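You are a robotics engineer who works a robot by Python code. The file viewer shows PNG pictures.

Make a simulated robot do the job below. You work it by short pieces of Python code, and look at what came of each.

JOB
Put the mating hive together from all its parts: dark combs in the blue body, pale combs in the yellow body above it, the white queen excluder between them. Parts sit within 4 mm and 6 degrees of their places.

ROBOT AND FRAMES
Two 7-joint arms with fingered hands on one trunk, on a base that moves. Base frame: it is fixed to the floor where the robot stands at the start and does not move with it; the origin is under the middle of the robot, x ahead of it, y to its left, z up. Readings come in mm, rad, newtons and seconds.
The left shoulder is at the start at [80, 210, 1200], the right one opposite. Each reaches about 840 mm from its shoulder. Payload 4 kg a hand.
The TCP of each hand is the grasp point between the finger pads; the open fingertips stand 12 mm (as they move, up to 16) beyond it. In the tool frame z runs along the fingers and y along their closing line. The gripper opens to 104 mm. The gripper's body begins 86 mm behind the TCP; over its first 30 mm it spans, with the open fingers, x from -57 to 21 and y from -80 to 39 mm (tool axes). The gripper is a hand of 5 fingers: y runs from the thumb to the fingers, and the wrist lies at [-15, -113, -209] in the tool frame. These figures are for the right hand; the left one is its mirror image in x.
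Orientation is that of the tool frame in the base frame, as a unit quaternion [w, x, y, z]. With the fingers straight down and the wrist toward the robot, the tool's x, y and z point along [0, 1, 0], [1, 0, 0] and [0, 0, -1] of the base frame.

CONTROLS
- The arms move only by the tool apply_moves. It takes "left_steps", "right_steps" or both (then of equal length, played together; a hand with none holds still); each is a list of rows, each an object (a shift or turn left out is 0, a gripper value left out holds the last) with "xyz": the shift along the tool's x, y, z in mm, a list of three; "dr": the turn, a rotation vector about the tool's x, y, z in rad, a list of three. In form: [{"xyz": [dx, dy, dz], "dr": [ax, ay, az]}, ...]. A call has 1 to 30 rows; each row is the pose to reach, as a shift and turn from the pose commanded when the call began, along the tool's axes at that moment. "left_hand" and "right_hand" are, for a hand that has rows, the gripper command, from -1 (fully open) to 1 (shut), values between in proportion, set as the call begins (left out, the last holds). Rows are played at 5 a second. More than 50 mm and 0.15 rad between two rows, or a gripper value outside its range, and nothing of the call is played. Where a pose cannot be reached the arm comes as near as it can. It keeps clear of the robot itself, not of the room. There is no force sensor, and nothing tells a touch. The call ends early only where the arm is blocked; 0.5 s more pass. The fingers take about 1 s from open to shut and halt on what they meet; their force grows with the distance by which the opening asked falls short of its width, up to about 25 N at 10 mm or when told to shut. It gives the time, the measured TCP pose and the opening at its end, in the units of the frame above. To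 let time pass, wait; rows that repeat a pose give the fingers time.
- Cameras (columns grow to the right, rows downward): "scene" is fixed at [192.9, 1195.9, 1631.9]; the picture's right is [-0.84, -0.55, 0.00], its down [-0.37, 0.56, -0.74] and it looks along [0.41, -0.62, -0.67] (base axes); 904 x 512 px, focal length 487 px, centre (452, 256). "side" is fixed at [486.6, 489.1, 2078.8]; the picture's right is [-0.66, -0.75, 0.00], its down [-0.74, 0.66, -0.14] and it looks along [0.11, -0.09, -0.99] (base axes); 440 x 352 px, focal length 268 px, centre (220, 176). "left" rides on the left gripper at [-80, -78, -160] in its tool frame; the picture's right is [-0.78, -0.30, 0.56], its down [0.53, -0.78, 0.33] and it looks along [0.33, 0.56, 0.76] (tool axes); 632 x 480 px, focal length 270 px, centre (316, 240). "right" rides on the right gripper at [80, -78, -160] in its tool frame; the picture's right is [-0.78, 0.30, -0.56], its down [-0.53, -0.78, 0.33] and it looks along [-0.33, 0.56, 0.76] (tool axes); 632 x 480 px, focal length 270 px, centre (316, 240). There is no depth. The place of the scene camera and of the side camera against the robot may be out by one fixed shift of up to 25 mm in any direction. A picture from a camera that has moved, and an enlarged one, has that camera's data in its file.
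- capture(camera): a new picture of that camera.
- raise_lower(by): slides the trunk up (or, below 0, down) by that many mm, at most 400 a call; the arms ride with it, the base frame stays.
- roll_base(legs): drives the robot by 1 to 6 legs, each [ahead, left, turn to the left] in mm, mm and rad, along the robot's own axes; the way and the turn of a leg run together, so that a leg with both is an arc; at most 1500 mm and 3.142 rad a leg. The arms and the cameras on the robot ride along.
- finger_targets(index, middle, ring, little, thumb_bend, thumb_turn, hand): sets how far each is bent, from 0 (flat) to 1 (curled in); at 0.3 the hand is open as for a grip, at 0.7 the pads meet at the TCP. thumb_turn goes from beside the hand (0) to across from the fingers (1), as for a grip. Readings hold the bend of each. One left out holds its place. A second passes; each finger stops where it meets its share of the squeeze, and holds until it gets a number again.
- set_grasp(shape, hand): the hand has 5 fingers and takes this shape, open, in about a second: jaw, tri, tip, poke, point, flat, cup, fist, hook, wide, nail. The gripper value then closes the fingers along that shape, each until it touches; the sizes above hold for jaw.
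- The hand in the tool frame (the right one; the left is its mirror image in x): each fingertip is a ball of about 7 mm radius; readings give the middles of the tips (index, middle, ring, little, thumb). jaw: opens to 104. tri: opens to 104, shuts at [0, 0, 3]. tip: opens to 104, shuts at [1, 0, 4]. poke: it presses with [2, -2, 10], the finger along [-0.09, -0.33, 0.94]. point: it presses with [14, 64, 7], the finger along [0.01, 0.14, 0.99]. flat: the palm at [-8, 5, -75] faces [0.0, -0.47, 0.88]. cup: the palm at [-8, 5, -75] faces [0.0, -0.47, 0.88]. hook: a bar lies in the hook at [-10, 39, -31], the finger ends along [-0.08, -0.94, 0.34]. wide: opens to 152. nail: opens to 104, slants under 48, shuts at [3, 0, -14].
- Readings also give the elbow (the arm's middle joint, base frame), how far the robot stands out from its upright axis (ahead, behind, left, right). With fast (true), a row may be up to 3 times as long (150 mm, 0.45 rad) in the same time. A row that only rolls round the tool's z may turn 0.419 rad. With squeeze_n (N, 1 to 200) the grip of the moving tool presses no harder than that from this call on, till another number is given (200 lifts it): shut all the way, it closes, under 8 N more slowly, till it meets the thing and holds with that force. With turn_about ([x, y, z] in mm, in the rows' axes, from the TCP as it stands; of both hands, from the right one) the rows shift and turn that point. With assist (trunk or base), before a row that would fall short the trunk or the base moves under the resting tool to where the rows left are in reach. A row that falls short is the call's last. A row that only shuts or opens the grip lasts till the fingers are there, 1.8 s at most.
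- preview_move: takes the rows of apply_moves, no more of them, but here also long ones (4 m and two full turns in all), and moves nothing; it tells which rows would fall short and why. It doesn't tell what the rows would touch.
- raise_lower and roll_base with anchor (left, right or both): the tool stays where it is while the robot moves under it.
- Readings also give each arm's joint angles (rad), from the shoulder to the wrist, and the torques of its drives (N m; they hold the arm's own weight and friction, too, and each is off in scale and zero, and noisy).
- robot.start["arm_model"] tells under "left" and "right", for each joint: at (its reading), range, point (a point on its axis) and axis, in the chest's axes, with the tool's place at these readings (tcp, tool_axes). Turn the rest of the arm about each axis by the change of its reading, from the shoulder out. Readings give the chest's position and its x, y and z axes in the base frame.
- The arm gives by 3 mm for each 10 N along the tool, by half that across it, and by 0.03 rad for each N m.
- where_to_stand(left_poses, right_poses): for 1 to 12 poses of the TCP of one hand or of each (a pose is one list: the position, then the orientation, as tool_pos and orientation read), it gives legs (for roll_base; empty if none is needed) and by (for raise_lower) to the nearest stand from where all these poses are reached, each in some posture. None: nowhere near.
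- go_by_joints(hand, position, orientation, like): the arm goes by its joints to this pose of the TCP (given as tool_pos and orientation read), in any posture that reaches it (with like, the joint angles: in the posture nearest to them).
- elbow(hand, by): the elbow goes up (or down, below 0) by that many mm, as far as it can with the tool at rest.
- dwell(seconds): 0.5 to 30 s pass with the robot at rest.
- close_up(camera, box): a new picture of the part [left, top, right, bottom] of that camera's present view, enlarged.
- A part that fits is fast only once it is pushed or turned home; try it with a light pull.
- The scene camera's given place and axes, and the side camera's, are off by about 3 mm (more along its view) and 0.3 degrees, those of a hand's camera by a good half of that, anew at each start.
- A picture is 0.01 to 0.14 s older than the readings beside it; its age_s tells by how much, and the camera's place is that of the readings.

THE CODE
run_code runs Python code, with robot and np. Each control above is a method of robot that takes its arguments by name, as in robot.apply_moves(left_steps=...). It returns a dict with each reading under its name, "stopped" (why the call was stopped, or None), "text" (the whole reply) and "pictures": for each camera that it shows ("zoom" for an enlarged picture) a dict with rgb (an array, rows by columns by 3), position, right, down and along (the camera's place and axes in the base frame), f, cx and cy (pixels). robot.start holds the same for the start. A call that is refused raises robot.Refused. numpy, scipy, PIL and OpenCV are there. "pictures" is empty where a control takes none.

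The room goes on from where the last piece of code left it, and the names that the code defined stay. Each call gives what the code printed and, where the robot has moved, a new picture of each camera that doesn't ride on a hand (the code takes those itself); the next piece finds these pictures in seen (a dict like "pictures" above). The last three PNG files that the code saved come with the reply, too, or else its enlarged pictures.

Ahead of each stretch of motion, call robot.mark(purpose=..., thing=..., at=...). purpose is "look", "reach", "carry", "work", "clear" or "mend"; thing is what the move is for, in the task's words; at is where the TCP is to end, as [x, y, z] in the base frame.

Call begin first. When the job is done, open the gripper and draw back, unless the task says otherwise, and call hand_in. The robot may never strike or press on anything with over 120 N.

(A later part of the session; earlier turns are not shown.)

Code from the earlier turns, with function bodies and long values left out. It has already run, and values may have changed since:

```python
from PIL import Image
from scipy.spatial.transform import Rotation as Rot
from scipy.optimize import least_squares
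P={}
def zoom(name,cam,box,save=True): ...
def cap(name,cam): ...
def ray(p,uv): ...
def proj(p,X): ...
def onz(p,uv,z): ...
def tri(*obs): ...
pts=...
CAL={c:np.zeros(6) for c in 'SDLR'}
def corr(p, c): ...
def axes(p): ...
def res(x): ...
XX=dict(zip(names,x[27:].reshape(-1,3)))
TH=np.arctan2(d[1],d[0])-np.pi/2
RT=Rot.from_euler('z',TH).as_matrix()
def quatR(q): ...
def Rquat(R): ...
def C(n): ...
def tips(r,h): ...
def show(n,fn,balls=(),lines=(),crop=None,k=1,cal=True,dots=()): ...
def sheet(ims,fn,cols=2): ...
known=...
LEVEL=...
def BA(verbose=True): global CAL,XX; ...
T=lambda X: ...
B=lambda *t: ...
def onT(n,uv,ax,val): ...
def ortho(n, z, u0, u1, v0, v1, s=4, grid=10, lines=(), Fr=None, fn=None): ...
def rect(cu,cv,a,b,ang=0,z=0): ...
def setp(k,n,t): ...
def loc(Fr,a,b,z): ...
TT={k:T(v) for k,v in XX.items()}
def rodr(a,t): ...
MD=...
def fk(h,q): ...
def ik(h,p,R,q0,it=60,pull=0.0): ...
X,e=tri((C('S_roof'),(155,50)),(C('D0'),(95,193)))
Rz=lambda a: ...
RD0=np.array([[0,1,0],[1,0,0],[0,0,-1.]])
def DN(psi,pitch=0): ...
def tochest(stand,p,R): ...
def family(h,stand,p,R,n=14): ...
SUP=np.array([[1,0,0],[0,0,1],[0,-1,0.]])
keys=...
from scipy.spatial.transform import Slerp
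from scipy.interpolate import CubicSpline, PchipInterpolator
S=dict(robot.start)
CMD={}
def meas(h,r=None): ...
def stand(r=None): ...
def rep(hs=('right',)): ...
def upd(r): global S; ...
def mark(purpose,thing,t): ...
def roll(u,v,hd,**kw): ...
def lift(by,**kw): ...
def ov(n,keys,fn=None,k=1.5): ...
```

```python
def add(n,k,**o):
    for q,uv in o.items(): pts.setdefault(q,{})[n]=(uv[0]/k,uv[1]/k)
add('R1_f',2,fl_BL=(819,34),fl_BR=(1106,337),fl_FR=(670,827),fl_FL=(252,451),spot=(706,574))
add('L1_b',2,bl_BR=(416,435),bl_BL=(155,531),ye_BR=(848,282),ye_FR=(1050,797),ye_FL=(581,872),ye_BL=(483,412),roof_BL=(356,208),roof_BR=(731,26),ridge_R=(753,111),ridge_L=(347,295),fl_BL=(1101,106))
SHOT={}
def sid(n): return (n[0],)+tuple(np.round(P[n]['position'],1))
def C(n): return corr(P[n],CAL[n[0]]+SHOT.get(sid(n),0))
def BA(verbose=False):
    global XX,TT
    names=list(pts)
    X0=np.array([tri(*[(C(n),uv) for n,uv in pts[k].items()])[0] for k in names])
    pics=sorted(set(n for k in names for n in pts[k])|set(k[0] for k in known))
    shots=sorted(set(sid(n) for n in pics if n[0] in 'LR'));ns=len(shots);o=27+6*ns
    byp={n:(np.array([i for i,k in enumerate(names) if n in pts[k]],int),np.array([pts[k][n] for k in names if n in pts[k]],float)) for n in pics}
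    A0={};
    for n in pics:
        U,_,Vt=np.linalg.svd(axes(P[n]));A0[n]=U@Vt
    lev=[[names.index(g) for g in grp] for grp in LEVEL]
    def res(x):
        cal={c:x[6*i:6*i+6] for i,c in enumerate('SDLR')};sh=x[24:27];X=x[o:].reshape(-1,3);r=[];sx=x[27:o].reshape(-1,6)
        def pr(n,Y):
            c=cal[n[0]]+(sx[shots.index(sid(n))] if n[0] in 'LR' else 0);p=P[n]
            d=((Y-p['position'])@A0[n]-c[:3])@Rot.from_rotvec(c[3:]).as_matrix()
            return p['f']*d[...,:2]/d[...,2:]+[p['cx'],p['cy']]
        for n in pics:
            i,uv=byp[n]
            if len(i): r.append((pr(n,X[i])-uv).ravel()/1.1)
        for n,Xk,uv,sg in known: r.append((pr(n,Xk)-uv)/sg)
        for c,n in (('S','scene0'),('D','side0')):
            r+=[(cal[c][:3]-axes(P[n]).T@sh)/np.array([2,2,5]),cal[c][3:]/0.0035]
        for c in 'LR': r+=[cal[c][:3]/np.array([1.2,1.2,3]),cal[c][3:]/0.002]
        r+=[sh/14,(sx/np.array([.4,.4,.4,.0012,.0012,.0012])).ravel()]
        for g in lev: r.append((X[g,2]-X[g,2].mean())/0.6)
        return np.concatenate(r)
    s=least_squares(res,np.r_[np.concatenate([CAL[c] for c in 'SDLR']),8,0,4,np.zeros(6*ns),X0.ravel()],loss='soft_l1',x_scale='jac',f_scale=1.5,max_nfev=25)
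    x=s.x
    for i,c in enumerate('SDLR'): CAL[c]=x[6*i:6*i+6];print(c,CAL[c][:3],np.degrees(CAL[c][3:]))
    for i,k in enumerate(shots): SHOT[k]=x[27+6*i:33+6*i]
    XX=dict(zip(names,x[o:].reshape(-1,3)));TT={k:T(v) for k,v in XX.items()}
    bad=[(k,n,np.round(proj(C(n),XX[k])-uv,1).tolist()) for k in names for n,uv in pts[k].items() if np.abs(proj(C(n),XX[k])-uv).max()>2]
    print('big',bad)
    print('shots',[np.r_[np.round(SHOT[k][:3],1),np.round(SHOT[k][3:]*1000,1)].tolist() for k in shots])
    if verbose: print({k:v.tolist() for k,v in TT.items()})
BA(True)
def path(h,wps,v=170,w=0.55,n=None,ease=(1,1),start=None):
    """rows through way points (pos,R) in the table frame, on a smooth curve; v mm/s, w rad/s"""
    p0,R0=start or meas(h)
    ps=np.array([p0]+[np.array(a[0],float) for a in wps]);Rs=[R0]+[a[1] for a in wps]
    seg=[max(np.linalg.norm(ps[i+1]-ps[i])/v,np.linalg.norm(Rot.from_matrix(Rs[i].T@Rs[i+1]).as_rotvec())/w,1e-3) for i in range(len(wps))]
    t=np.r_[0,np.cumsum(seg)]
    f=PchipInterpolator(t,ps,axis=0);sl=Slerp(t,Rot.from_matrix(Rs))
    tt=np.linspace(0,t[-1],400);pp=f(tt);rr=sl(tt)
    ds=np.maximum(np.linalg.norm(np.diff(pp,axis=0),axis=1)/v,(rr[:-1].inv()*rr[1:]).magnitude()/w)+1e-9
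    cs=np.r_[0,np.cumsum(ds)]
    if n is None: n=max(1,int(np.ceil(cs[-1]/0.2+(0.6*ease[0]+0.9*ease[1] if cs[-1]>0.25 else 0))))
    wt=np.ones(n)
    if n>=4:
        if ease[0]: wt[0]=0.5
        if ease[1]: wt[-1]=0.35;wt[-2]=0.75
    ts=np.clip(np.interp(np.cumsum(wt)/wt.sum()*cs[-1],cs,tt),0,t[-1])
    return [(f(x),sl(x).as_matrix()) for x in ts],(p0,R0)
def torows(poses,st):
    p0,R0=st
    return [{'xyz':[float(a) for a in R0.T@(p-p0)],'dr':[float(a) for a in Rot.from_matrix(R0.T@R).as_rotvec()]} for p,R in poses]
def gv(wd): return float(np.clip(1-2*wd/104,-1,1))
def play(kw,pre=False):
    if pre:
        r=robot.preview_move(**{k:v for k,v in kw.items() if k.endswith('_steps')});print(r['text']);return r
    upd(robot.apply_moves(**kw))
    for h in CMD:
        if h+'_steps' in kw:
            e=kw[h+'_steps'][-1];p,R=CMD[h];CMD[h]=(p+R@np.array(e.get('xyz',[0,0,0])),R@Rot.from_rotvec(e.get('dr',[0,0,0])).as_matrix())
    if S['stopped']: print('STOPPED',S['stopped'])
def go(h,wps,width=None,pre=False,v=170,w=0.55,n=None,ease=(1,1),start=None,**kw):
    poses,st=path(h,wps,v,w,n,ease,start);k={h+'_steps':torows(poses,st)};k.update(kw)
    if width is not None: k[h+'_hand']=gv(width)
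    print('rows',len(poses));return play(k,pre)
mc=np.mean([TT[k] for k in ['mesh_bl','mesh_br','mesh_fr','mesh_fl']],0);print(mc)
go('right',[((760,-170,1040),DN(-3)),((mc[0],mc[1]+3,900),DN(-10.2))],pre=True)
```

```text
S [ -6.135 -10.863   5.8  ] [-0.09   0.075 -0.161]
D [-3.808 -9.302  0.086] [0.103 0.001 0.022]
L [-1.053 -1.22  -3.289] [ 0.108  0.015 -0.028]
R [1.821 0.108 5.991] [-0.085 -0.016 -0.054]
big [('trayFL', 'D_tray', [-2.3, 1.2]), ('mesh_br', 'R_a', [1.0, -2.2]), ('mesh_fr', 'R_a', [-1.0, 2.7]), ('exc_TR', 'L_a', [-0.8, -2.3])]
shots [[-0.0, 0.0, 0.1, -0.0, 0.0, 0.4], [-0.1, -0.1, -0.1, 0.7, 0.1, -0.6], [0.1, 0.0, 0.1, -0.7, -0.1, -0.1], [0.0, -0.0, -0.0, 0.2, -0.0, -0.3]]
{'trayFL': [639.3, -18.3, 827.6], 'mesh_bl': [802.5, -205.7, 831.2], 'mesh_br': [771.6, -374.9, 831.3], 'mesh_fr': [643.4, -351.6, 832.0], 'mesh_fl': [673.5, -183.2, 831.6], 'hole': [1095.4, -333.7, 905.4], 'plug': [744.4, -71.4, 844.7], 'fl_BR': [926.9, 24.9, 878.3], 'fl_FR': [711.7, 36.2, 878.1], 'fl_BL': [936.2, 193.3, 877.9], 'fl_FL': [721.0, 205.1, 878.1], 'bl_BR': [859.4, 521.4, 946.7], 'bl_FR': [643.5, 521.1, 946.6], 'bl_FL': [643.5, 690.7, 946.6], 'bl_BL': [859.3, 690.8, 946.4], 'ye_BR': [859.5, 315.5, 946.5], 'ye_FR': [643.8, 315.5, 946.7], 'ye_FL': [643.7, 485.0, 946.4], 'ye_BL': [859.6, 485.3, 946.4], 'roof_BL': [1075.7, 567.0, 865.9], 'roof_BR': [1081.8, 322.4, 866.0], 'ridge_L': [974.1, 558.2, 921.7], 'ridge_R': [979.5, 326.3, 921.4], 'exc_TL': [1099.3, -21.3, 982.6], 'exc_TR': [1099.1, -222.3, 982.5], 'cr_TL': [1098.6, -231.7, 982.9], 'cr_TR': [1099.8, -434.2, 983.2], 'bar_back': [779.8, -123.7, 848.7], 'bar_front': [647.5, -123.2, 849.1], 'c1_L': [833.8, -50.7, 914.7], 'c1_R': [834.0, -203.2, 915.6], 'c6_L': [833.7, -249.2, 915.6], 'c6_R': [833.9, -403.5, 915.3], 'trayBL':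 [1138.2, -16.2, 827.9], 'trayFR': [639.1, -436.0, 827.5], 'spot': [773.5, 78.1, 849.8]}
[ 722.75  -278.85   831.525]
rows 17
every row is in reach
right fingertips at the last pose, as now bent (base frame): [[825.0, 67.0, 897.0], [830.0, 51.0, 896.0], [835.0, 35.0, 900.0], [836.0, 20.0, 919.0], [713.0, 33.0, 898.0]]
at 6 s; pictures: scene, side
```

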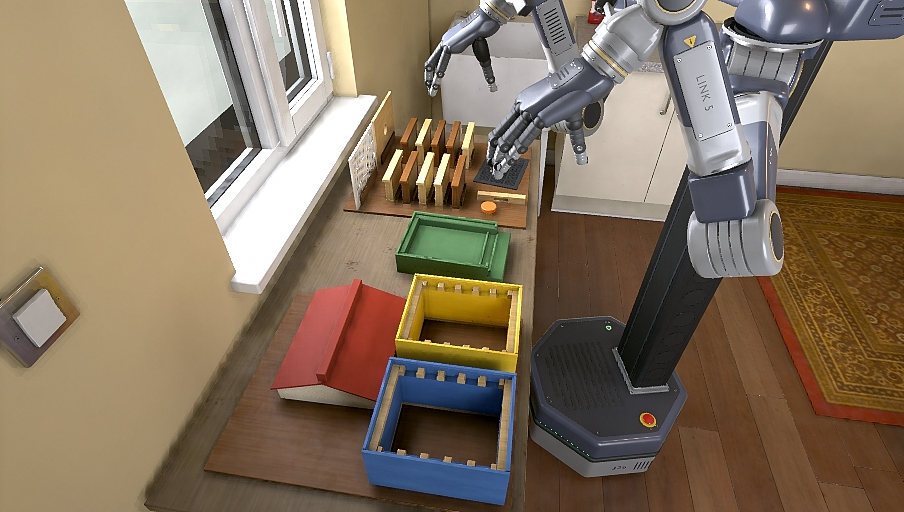

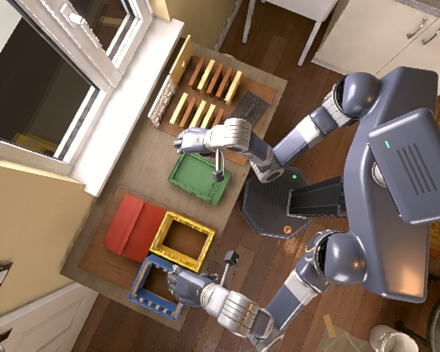

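```python
mark('reach','mesh insert of the hive floor',(722.7,-275.8,842))
go('right',[((745,-190,1010),DN(-4)),((mc[0]+0.5,mc[1]+3,885),DN(-10.2))],width=36,v=200);rep()
print(S['right_fingertips'],S['right_bend'])
cap('R2','right');zoom('R2_m','right',[120,130,420,420]);zoom('S2_m','scene',[455,95,555,200])
tr=tips(S,'right')
show('R2_m','a.png',balls=list(tr),dots=[XX[k] for k in ['mesh_bl','mesh_br','mesh_fr','mesh_fl']],k=1.5)
show('S2_m','d.png',balls=list(tr))
Image.fromarray(P['R2']['rgb']).save('e.png')
```

```text
rows 15
t 9.4 stopped None stand [ 318.1  -13.3   14.5 1347.5]
  right [ 721.5 -276.5  886. ] x [0.17  0.985 0.003] y [ 0.985 -0.17  -0.002] z [-0.002  0.004 -1.   ] w 37.2 
    q [-0.677, -0.675, 0.756, 1.93, 0.134, -0.836, 0.541] elbow [ 313.1 -348.3 1125.6]
    meas-cmd [-3.7  2.4  1.8] [0.001 0.002 0.009]
[[6.5, 24.5, 4.1], [-10.8, 25.0, 4.4], [-27.4, 25.8, 0.3], [-42.5, 27.2, -13.4], [0.3, -25.8, 2.8]] [0.57, 0.56, 0.56, 0.56, 0.56, 1.0]
at 9 s; pictures: scene, side, a.png, d.png, e.png
```

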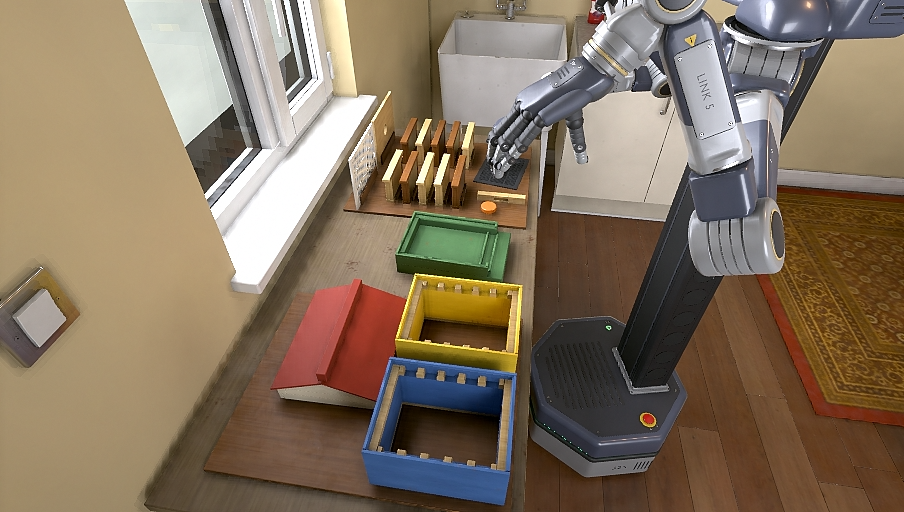

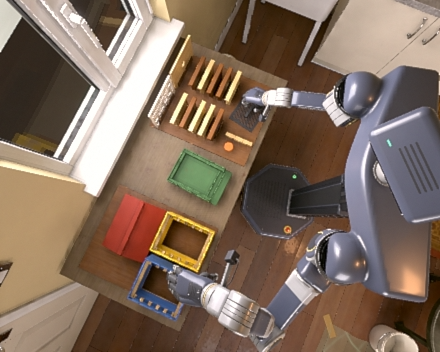

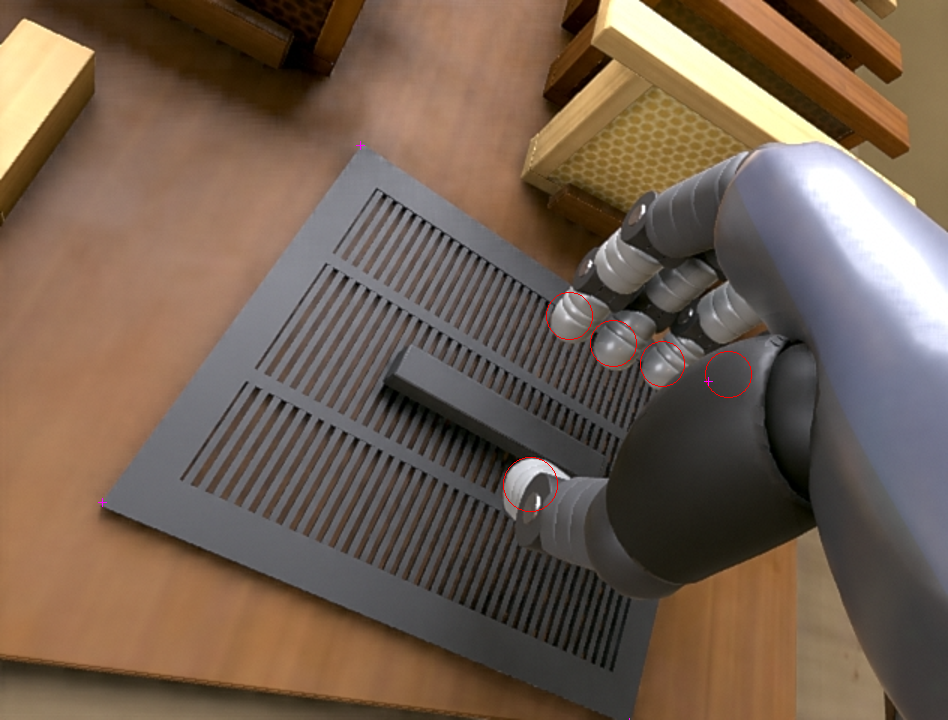

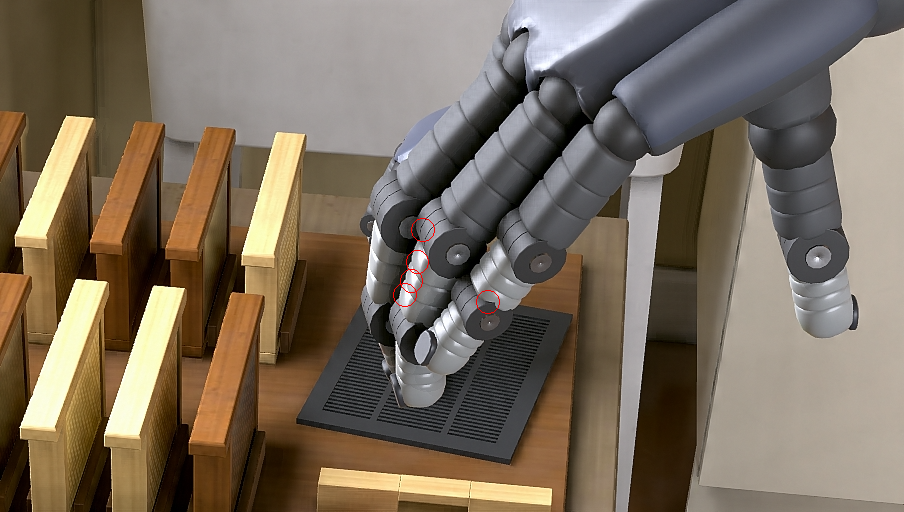

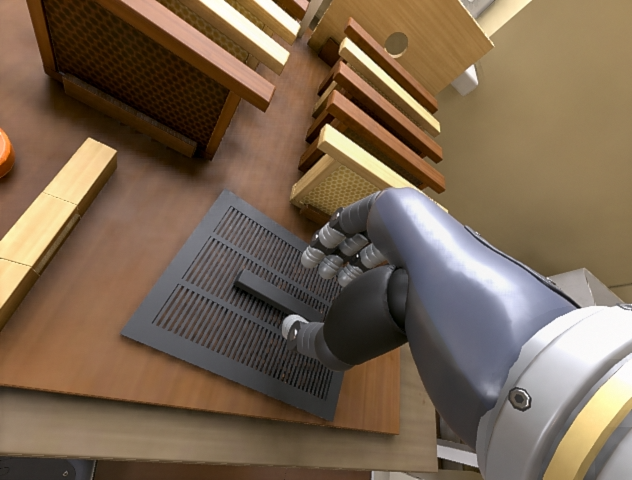

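```python
add('R2_m',1.5,mesh_bl=(362,146),mesh_fl=(102,504),bar_back=(60,35))
known+= [('R2_m',tr[0],(572/1.5,316/1.5),2.),('R2_m',tr[1],(615/1.5,343/1.5),2.),('R2_m',tr[2],(662/1.5,364/1.5),2.),('R2_m',tr[4],(530/1.5,485/1.5),2.5)]
BA()
mc=np.mean([TT[k] for k in ['mesh_bl','mesh_br','mesh_fr','mesh_fl']],0);print(mc)
MF=(mc[0],mc[1],np.radians(-10.2))
sheet([ortho(n,843.5,-30,30,-60,60,5,Fr=MF,lines=[rect(0,0,12,80)]) for n in ['S_mesh','D_mesh','R2_m','R_a']],'a.png')
ortho('R2_m',mc[2],-75,75,-95,95,5,Fr=MF,lines=[rect(0,0,132,172)],fn='d.png')
```

```text
S [ -6.311 -10.777   5.632] [-0.085  0.08  -0.155]
D [-3.886 -9.228 -0.127] [0.111 0.005 0.031]
L [-1.054 -1.22  -3.326] [ 0.116  0.019 -0.025]
R [1.643 0.089 6.003] [-0.088  0.002 -0.06 ]
big [('trayFL', 'D_tray', [-2.3, 1.2]), ('mesh_br', 'R_a', [0.9, -2.2]), ('mesh_fr', 'R_a', [-1.0, 2.7]), ('exc_TR', 'L_a', [-0.8, -2.3])]
shots [[-0.0, 0.0, 0.1, -0.0, 0.1, 0.4], [-0.1, -0.1, -0.1, 0.7, 0.0, -0.6], [0.2, 0.0, 0.1, -0.9, 0.2, 0.0], [0.1, -0.0, -0.0, 0.2, 0.1, -0.3], [-0.1, -0.0, -0.0, 0.1, -0.2, -0.1]]
[ 722.7 -279.   831.5]
at 9 s; pictures: a.png, d.png
```

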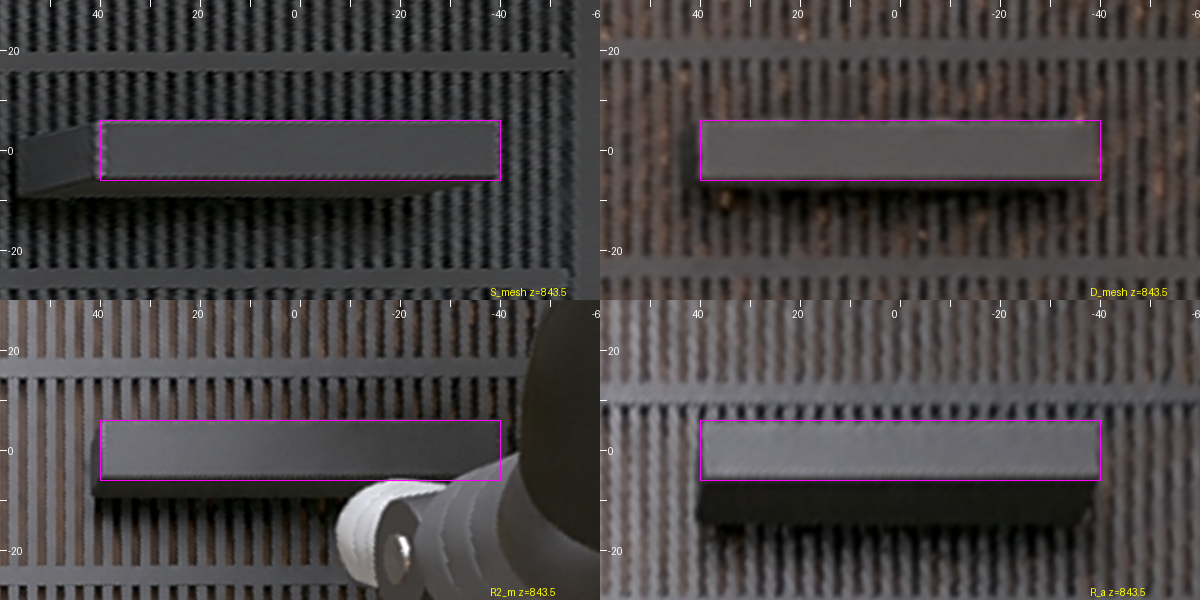

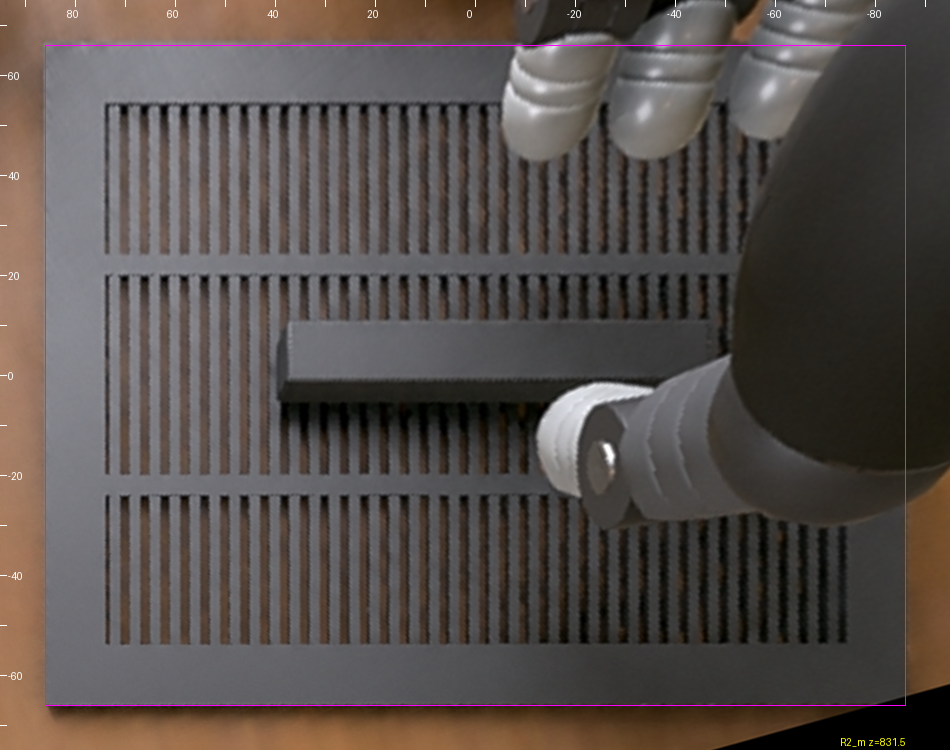

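```python
def grip(h,width=0,n=1,**kw):
    hs=('left','right') if h=='both' else (h,)
    k={}
    for a in hs: k[a+'_steps']=[{'xyz':[0,0,0]}]*n;k[a+'_hand']=gv(width)
    k.update(kw);play(k)
def ft(h='right'): print('  tips',S[h+'_fingertips'],S[h+'_bend'])
g=loc(MF,0,2,843.6)
mark('reach','mesh insert of the hive floor',g)
go('right',[(g,DN(-10.2))],v=80);rep()
grip('right',squeeze_n=15);rep();ft()
zoom('R3_m','right',[90,130,420,440])
def ob(n,lines,fn,k=1.5,balls=()): return show(n,fn,lines=[(np.array(L[0])@RT.T,L[1]) if isinstance(L,tuple) else np.array(L)@RT.T for L in lines],k=k,balls=balls)
ob('R3_m',[rect(MF[0],MF[1],132,172,MF[2],831.5),rect(MF[0],MF[1],12,80,MF[2],843.5)],'a.png',balls=list(tips(S,'right')))
```

```text
rows 5
t 10.9 stopped None stand [ 318.1  -13.3   14.5 1348.1]
  right [ 722.7 -276.8  845.3] x [0.181 0.983 0.002] y [ 0.983 -0.181 -0.004] z [-0.004  0.003 -1.   ] w 36.9 
    q [-0.665, -0.632, 0.71, 1.796, 0.072, -0.731, 0.567] elbow [ 322.6 -336.3 1116.7]
    meas-cmd [-4.1  2.6  3.5] [0.003 0.006 0.005]
t 11.6 stopped None stand [ 318.1  -13.3   14.5 1348.1]
  right [ 722.2 -276.9  845.6] x [0.181 0.983 0.004] y [ 0.983 -0.181 -0.005] z [-0.005  0.004 -1.   ] w 26.7 
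    q [-0.668, -0.632, 0.716, 1.796, 0.079, -0.737, 0.565] elbow [ 322.6 -336.3 1116.7]
    meas-cmd [-4.6  2.6  3.8] [0.005 0.007 0.005]
  tips [[6.1, 20.5, 4.4], [-11.1, 18.2, 4.5], [-27.6, 17.6, -0.3], [-42.7, 18.5, -12.0], [-0.6, -22.0, 2.8]] [0.61, 0.62, 0.63, 0.63, 0.59, 1.0]
at 12 s; pictures: scene, side, a.png
```

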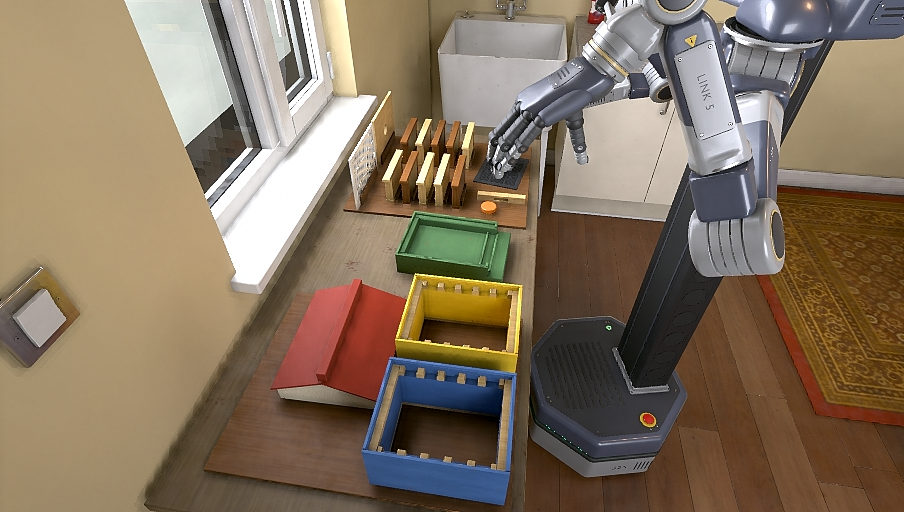

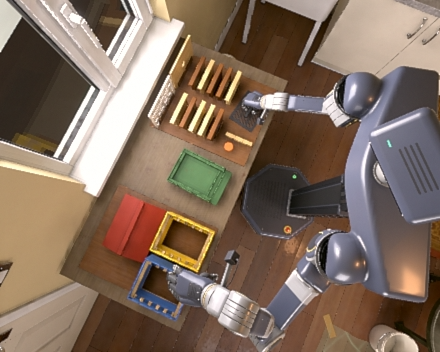

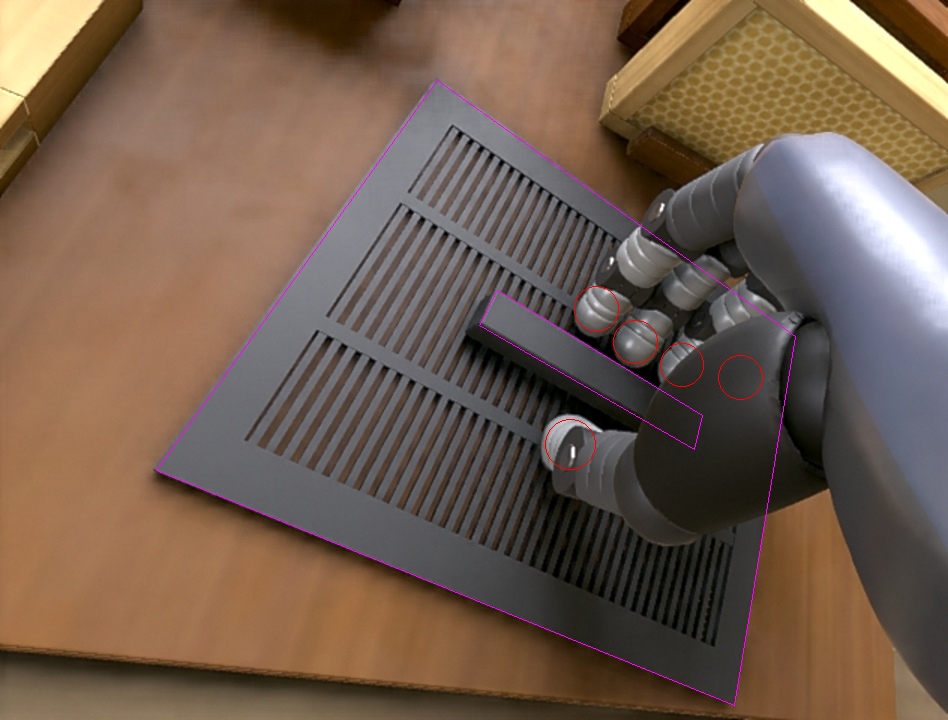

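```python
print(S['text'])
zoom('R3_t','right',[265,215,385,360])
show('R3_t','a.png',balls=list(tips(S,'right')),k=2)
```

```text
time_s: 11.6
left_tool_pos: [419.1, 648.2, 1288.9]
left_orientation: [0.0, 0.43, 0.903, -0.001]
left_width: 103.8
left_shape: jaw
left_bend: [0.3, 0.3, 0.3, 0.3, 0.3, 0.97]
left_fingertips: [[-5.9, 58.6, 2.8], [10.7, 59.0, 3.8], [28.0, 59.8, -0.6], [43.4, 57.4, -19.0], [0.0, -58.7, 1.3]]
left_joint angles: [1.07, 1.285, -0.592, 1.915, 1.138, -2.014, 0.391]
left_joint torques: [-1.11, 9.6, 2.54, -0.51, -0.34, 0.87, 0.06]
left_elbow: [160.4, 607.9, 1246.3]
right_tool_pos: [772.0, 47.5, 845.6]
right_orientation: [-0.003, 0.615, 0.788, -0.001]
right_width: 26.7
right_shape: jaw
right_bend: [0.61, 0.62, 0.63, 0.63, 0.59, 1.0]
right_fingertips: [[6.1, 20.5, 4.4], [-11.1, 18.2, 4.5], [-27.6, 17.6, -0.3], [-42.7, 18.5, -12.0], [-0.6, -22.0, 2.8]]
right_joint angles: [-0.668, -0.632, 0.716, 1.796, 0.079, -0.737, 0.565]
right_joint torques: [-0.59, -2.83, 2.67, 4.48, -0.26, 0.46, -0.08]
right_elbow: [433.0, -172.3, 1116.7]
right joints allow a turn about the tool's z of: [3.84, -0.698]
trunk travel left (down, up): [-722.0, 118.0]
robot x, y, heading: [295.0, 119.8, 0.681]
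stands out: [507.0, 270.0, 538.0, 427.0]
chest position: [293.3, 120.3, 1348.1]
chest axes: [[0.7767, 0.6298, -0.0009], [-0.6298, 0.7767, -0.0008], [0.0002, 0.0011, 1.0]]
at 12 s; pictures: a.png
```

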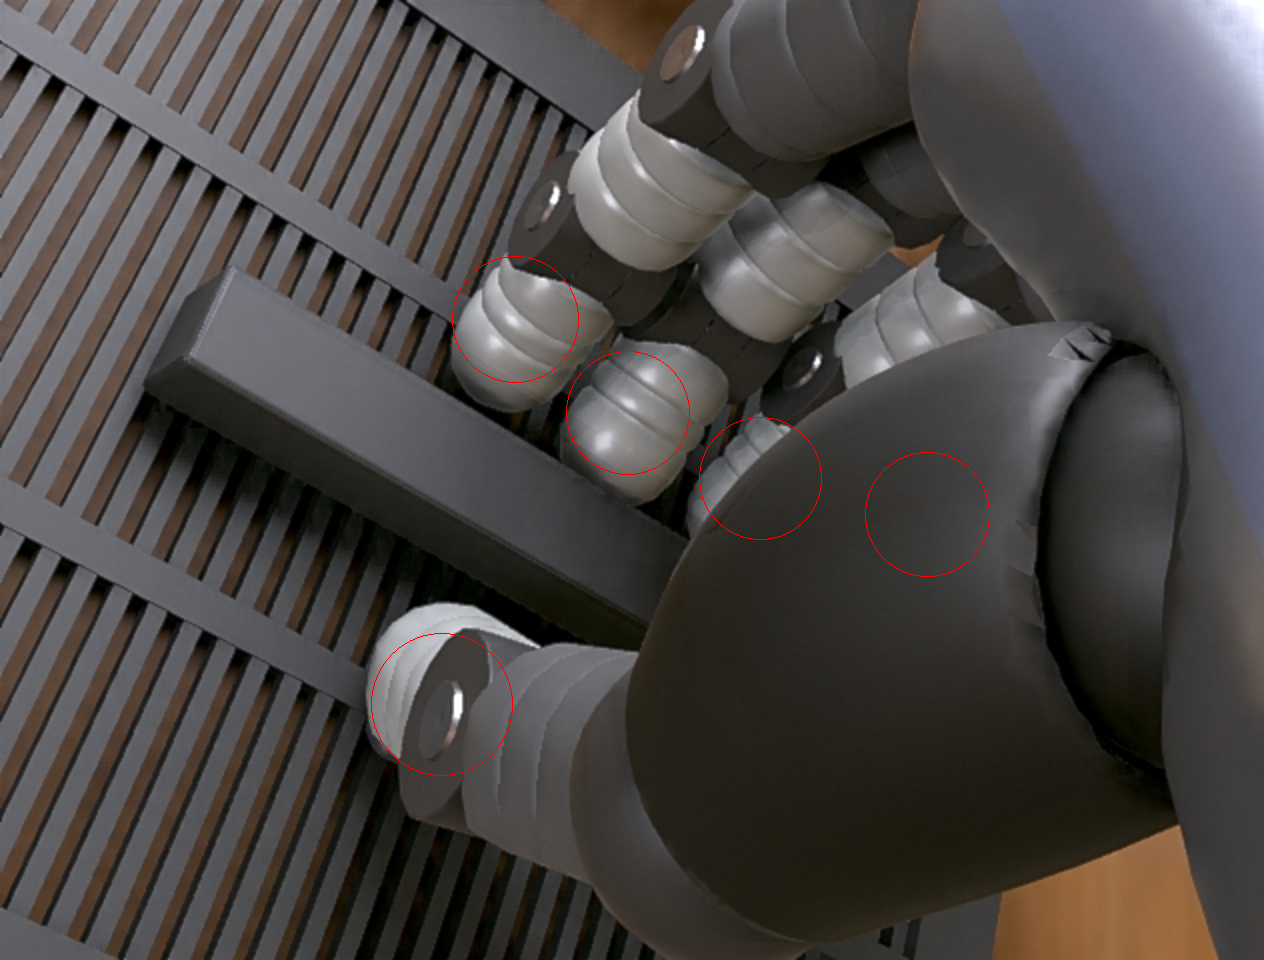

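```python
r=robot.capture(camera='right');print(r.keys());print(r['text'])
```

```text
dict_keys(['stopped', 'text', 'taken', 'pictures'])
taken
at 12 s; pictures: none, as the robot has not moved
```

```python
upd(robot.dwell(seconds=0.5));rep();ft();print(S['right_joint torques'])
zoom('R3_t','right',[265,215,385,360])
show('R3_t','a.png',balls=list(tips(S,'right')),k=1.5)
```

```text
t 12.4 stopped None stand [ 318.1  -13.3   14.5 1348.1]
  right [ 722.4 -276.8  845.7] x [0.181 0.983 0.002] y [ 0.983 -0.181 -0.004] z [-0.004  0.003 -1.   ] w 10.9 
    q [-0.667, -0.632, 0.714, 1.796, 0.077, -0.733, 0.565] elbow [ 322.6 -336.3 1116.7]
    meas-cmd [-4.4  2.6  3.9] [0.003 0.006 0.005]
  tips [[5.8, 11.8, 4.0], [-11.7, 12.9, 3.5], [-27.5, 13.0, -0.6], [-42.5, 6.4, -12.0], [-0.4, -14.0, 3.1]] [0.66, 0.66, 0.67, 0.71, 0.66, 1.0]
[0.05, -3.55, 2.18, 4.08, -0.31, 0.55, -0.03]
at 12 s; pictures: scene, side, a.png
```

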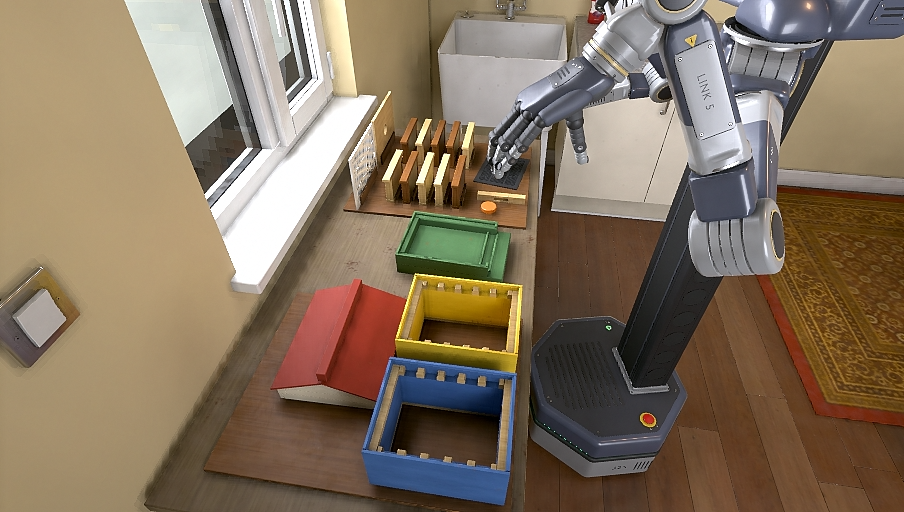

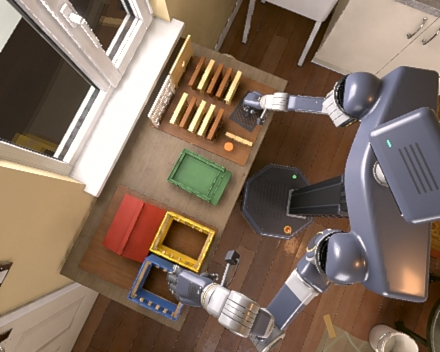

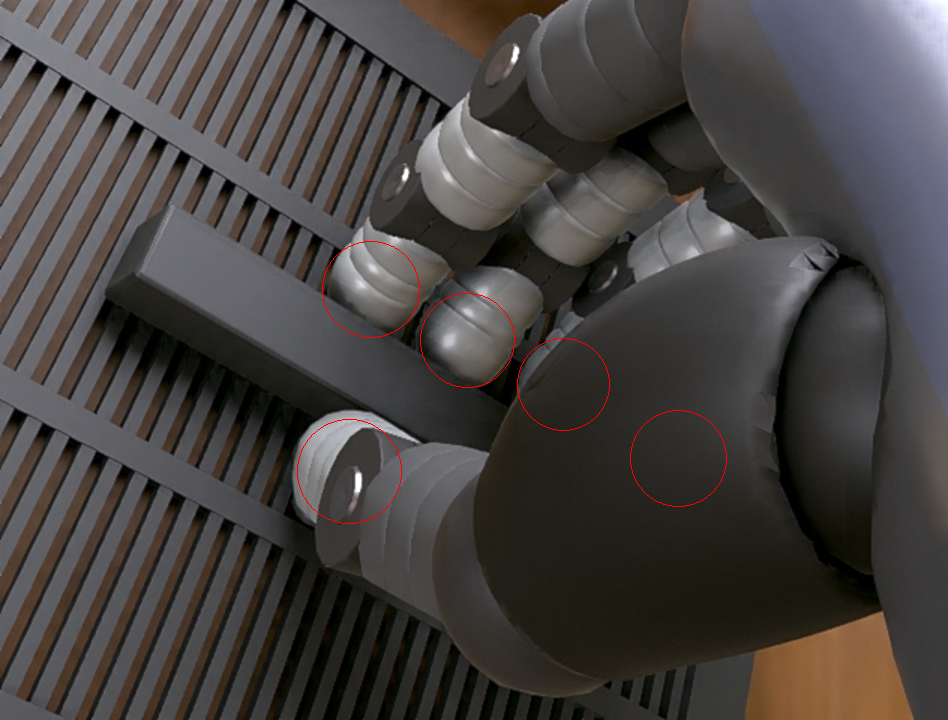

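```python
from scipy.ndimage import map_coordinates, gaussian_filter
def loop(a,b,z,c=(0,0)): 
    r=rect(c[0],c[1],a,b,0,z);return [(r[i],r[i+1]) for i in range(4)]
def fit(obs,p,R,free=(1,1,1,1,1,1),wins=(10,6,4,3,2.5),step=6,sig=(5,5,5,.05,.05,.05),quiet=False,masks={}):
    """obs: {picture: [(a,b),...]} segments in the part's frame; (p,R) in the table frame"""
    p0=np.array(p,float);R0=R.copy();x=np.zeros(6);fr=np.array(free,bool)
    G={n:gaussian_filter(np.sqrt(P[n]['rgb'].astype(float)+8),(0.9,0.9,0)) for n in obs};Cs={n:C(n) for n in obs}
    def W(x,A): return (p0+x[:3]+A@(Rot.from_rotvec(x[3:]).as_matrix()@R0).T)@RT.T
    for win in wins:
        D=[]
        for n,segs in obs.items():
            H,Wd=G[n].shape[:2];AA=[];QQ=[];NN=[]
            for a,b in segs:
                a=np.array(a,float);b=np.array(b,float);e=proj(Cs[n],W(x,np.array([a,b])));L=np.linalg.norm(e[1]-e[0])
                if L<8 or L>5000: continue
                t=np.linspace(0.04,0.96,max(2,int(L/step)));A=a+t[:,None]*(b-a);q=proj(Cs[n],W(x,A));d=(e[1]-e[0])/L;nr=np.array([-d[1],d[0]])
                ok=(q[:,0]>win+3)&(q[:,0]<Wd-win-3)&(q[:,1]>win+3)&(q[:,1]<H-win-3)
                if n in masks: ok&=masks[n][np.clip(q[:,1],0,H-1).astype(int),np.clip(q[:,0],0,Wd-1).astype(int)]==0
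                if not ok.any(): continue
                A=A[ok];q=q[ok];s=np.arange(-win-1,win+1.01,0.25);al=np.array([-3,-1.5,0,1.5,3])
                pos=q[:,None,None,:]+s[None,:,None,None]*nr+al[None,None,:,None]*d-0.5
                val=np.stack([map_coordinates(G[n][...,c],[pos[...,1],pos[...,0]],order=1).mean(2) for c in range(3)],-1)
                g=np.linalg.norm(val[:,4:]-val[:,:-4],axis=-1);ss=s[2:-2]
                pk=np.zeros_like(g,bool);pk[:,1:-1]=(g[:,1:-1]>=g[:,2:])&(g[:,1:-1]>=g[:,:-2])
                sc=np.sqrt(g)*pk*np.exp(-0.5*(ss/(0.7*win))**2);j=sc.argmax(1);good=(g[np.arange(len(j)),j]>0.12)&(sc.max(1)>0)
                AA+=list(A[good]);QQ+=list((q+ss[j][:,None]*nr)[good]);NN+=[nr]*int(good.sum())
            if AA: D.append((n,np.array(AA),np.array(QQ),np.array(NN)))
        def res(y):
            z=x.copy();z[fr]=y
            return np.concatenate([((proj(Cs[n],W(z,A))-Q)*N).sum(1) for n,A,Q,N in D]+[z/np.array(sig)])
        s_=least_squares(res,x[fr],loss='cauchy',f_scale=max(0.6,win/4),x_scale=np.array([1,1,1,.01,.01,.01])[fr]);x[fr]=s_.x
    r=res(x[fr])[:-6];Rn=Rot.from_rotvec(x[3:]).as_matrix()@R0
    if not quiet: print('fit p',np.round(p0+x[:3],1),'yaw,pitch,roll',np.round(Rot.from_matrix(Rn).as_euler('ZYX',degrees=True),2),'d',np.round(x[:3],1),'n',len(r),'in',round(float((np.abs(r)<1).mean()),2),'med',round(float(np.median(np.abs(r))),2))
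    return p0+x[:3],Rn
def draw(n,items,fn=None,k=1.5,balls=(),crop=None):
    L=[];cols=[(255,0,255),(0,255,255),(255,255,0),(255,80,0)]
    for i,(segs,p,R) in enumerate(items):
        for a,b in segs: L.append(((np.array(p)+np.array([a,b],float)@R.T)@RT.T,cols[i%4]))
    return show(n,fn,lines=L,k=k,balls=balls,crop=crop)
def inhand(p,R,h='right'):
    tp,tR=meas(h);return tR.T@(p-tp),tR.T@R
def fromhand(rel,h='right'):
    tp,tR=meas(h);return tp+tR@rel[0],tR@rel[1]
def toolfor(rel,p,R):
    tR=R@rel[1].T;return np.array(p)-tR@rel[0],tR
MESH=loop(132,172,0)+loop(12,80,12)+[((54,74,0),(54,-74,0)),((-54,74,0),(-54,-74,0)),((-54,74,0),(54,74,0))]
zoom('R3_m','right',[90,130,420,440])
mp,mR=fit({'R3_m':MESH},[MF[0],MF[1],831.5],Rz(MF[2]),free=(1,1,0,0,0,1))
rel=inhand(mp,mR);print(rel[0])
p,R=meas('right')
mark('carry','mesh insert of the hive floor',(828,115,866))
go('right',[(p+[-2,0,50],R)],v=70);rep();ft()
zoom('R4_m','right',[90,130,420,440])
mp,mR=fit({'R4_m':MESH},*fromhand(rel),wins=(14,10,6,4,3,2.5));rel=inhand(mp,mR);print(rel[0])
draw('R4_m',[(MESH,mp,mR)],'a.png')
```

```text
fit p [ 722.2 -278.   831.5] yaw,pitch,roll [-10.31   0.     0.  ] d [-0.5  1.   0. ] n 379 in 0.66 med 0.49
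[-1.221 -0.007 14.198]
rows 6
t 13.9 stopped None stand [ 318.1  -13.3   14.5 1346.9]
  right [ 720.9 -277.1  893.4] x [0.181 0.983 0.002] y [ 0.983 -0.181 -0.004] z [-0.004  0.003 -1.   ] w 8.8 
    q [-0.677, -0.684, 0.764, 1.957, 0.14, -0.862, 0.546] elbow [ 314.5 -345.3 1123.8]
    meas-cmd [-3.6  2.2  1.7] [0.003 0.006 0.005]
  tips [[5.8, 11.8, 4.0], [-10.4, 11.7, 4.1], [-28.1, 10.7, -1.1], [-41.7, 7.4, -12.0], [0.5, -9.7, 1.6]] [0.66, 0.67, 0.68, 0.7, 0.67, 1.0]
fit p [ 721.  -279.1  879.1] yaw,pitch,roll [-13.94   2.07  -1.09] d [ 0.4 -0.8 -0.1] n 375 in 0.87 med 0.2
[-1.985  0.498 14.315]
at 14 s; pictures: scene, side, a.png
```

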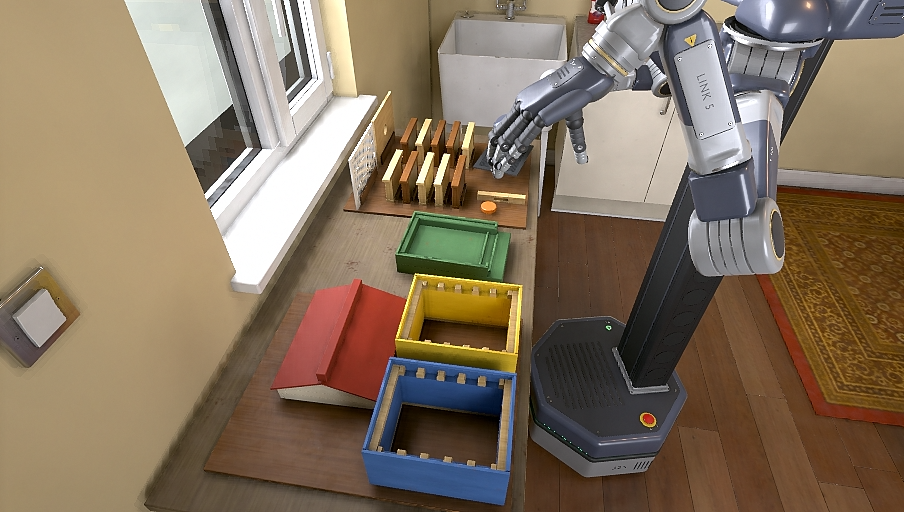

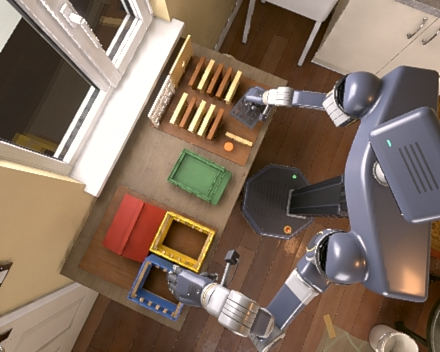

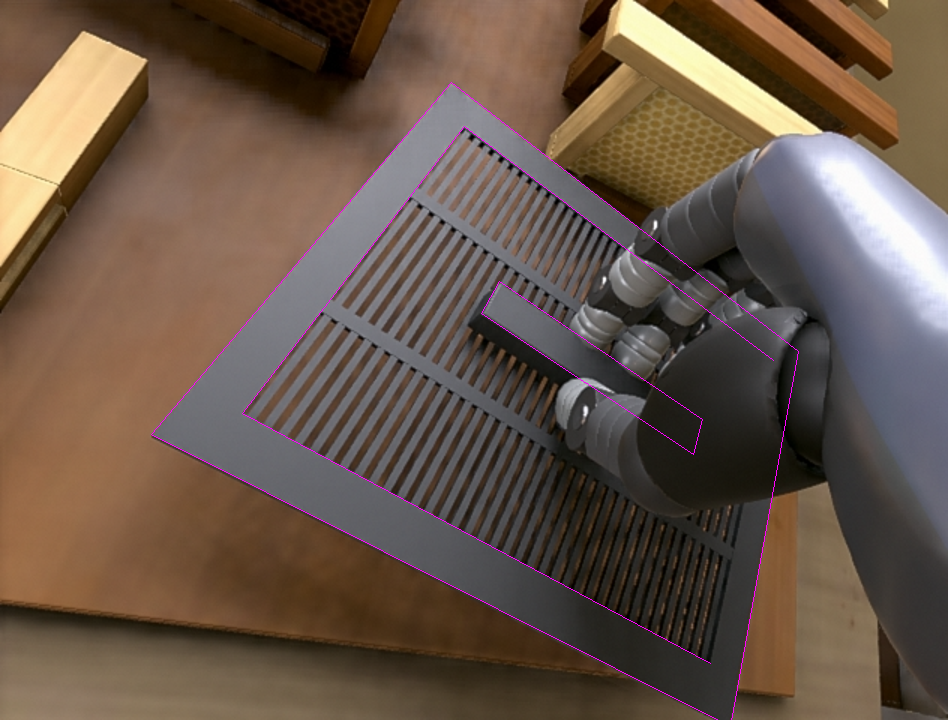

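```python
FLOOR=[((108,85,0),(-108,85,0)),((108,-85,0),(-108,-85,0)),((108,85,0),(108,-85,0)),((-143,85,-29),(-143,-85,-29)),((-143,-85,-29),(-110,-85,-29)),((-143,85,-29),(-110,85,-29))]
Fc=np.mean([TT[k] for k in ['fl_BR','fl_FR','fl_BL','fl_FL']],0)
fp,fR=fit({n:FLOOR[:3] for n in ['S_floor','D_floor','R1_f','L_b']},Fc,Rz(np.radians(-3.1)),free=(1,1,1,0,0,1),wins=(3,2.5,2))
FL=(fp[0],fp[1],Rot.from_matrix(fR).as_euler('ZYX')[0])
sheet([ortho(n,849.5,-150,120,-100,100,3.5,Fr=FL,lines=[rect(3,0,174,134),rect(-98,0,20,134),rect(-17.5,0,251,170)]) for n in ['S_floor','R1_f']],'a.png')
```

```text
fit p [823.9 114.8 878.3] yaw,pitch,roll [-3.11  0.    0.  ] d [-0.  -0.   0.3] n 568 in 0.98 med 0.24
at 14 s; pictures: a.png
```

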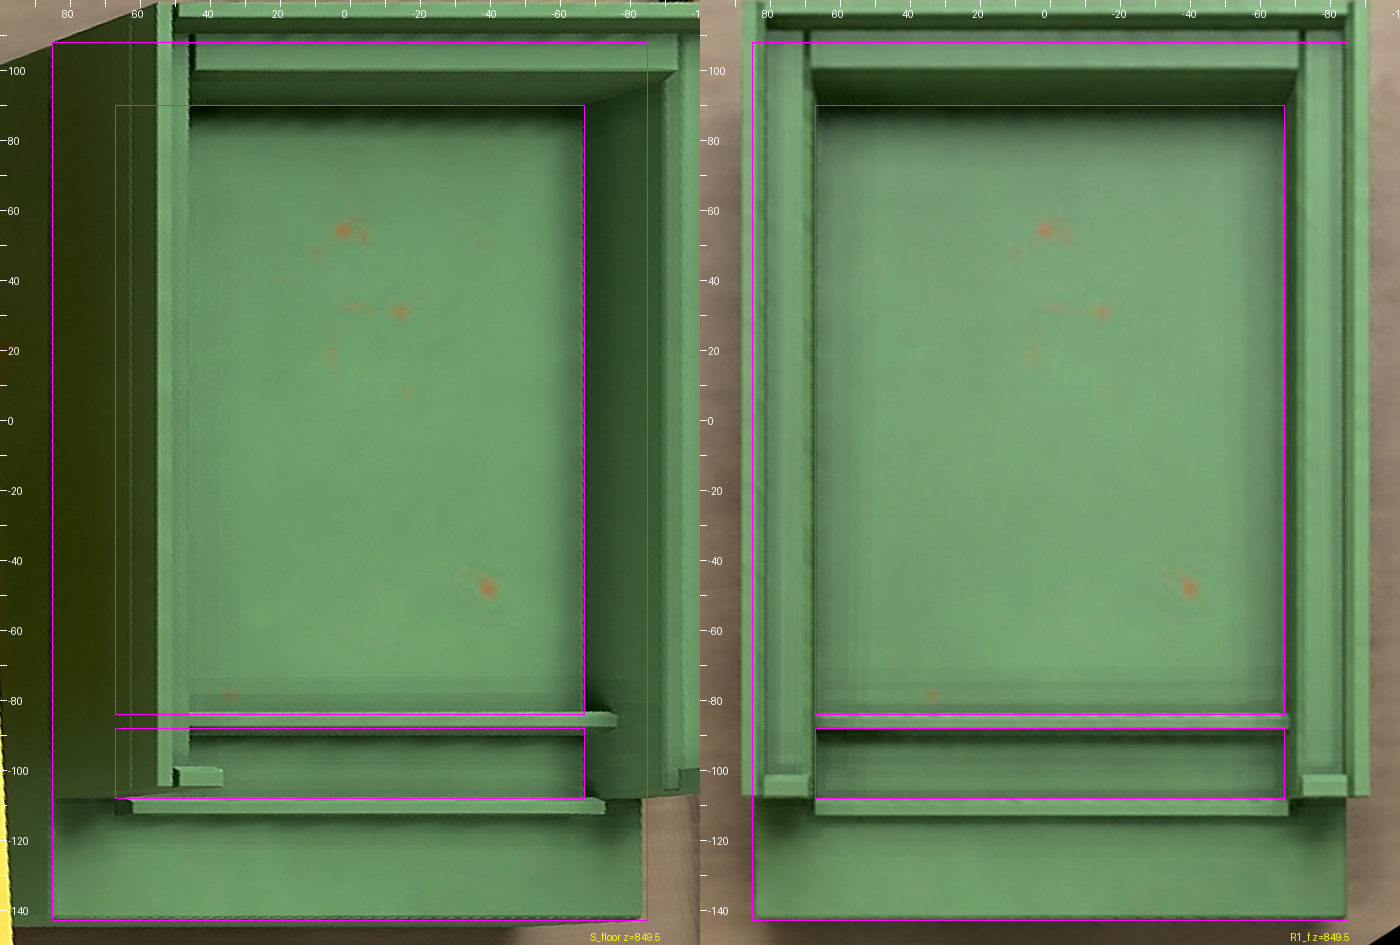

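```python
aF=np.degrees(FL[2])
RZ=lambda d:Rz(np.radians(d))
tgt=loc(FL,2.7,0,853.5);Rm=RZ(aF+90)
mark('carry','mesh insert of the hive floor',toolfor(rel,tgt,Rm)[0])
wp=[toolfor(rel,(722,-225,932),RZ(-3)),toolfor(rel,(770,-20,945),RZ(52)),toolfor(rel,tgt+[-3,-8,62],RZ(aF+88)),toolfor(rel,tgt+[0,0,33],Rm)]
go('right',wp,pre=True,v=160,w=0.55)
go('right',wp,v=160,w=0.55);rep();ft()
zoom('R5_m','right',[70,110,420,450]);zoom('S5','scene',[385,180,535,290])
mp,mR=fit({'R5_m':MESH},*fromhand(rel));rel=inhand(mp,mR);print(rel[0],'target',tgt,aF+90)
mp2,mR2=fit({'S5':MESH},mp,mR,free=(1,1,0,0,0,1),wins=(5,3,2.5))
f2,fR2=fit({'R5_m':FLOOR[:3]},fp,fR,free=(1,1,0,0,0,1),wins=(5,3,2.5))
draw('R5_m',[(MESH,mp,mR),(FLOOR,fp,fR)],'a.png');draw('S5',[(MESH,mp,mR),(FLOOR,fp,fR)],'d.png',k=1.3)
```

```text
rows 19
every row is in reach
right fingertips at the last pose, as now bent (base frame): [[694.0, 454.0, 895.0], [710.0, 460.0, 895.0], [725.0, 467.0, 900.0], [740.0, 470.0, 910.0], [709.0, 437.0, 897.0]]
rows 19
t 19.1 stopped None stand [ 318.1  -13.4   14.5 1346.8]
  right [827.  114.7 899.1] x [-1.    -0.004  0.016] y [-0.004  1.     0.028] z [-0.016  0.028 -0.999] w 0.0 
    q [-0.443, 0.579, 0.457, 1.038, 0.41, -1.393, -1.321] elbow [ 552.4  -95.  1085.8]
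    meas-cmd [-3.5  3.6  0.6] [-0.002  0.003  0.002]
  tips [[6.9, 4.1, 4.8], [-10.7, 3.2, 2.9], [-28.1, 4.9, -0.7], [-42.6, 5.9, -12.1], [0.5, -0.7, 1.3]] [0.7, 0.71, 0.71, 0.71, 0.7, 1.0]
fit p [828.1 113.4 887.1] yaw,pitch,roll [86.64  0.67  2.57] d [-0.6 -2.2  2.3] n 247 in 0.68 med 0.61
[-1.297 -1.588 11.99 ] target [826.633 114.652 853.5  ] 86.89108096542687
fit p [825.5 112.9 887.1] yaw,pitch,roll [86.68  0.67  2.57] d [-2.6 -0.5  0. ] n 165 in 0.51 med 0.99
fit p [823.1 114.6 878.3] yaw,pitch,roll [-3.19  0.    0.  ] d [-0.8 -0.2  0. ] n 100 in 0.56 med 0.69
at 19 s; pictures: scene, side, a.png, d.png
```

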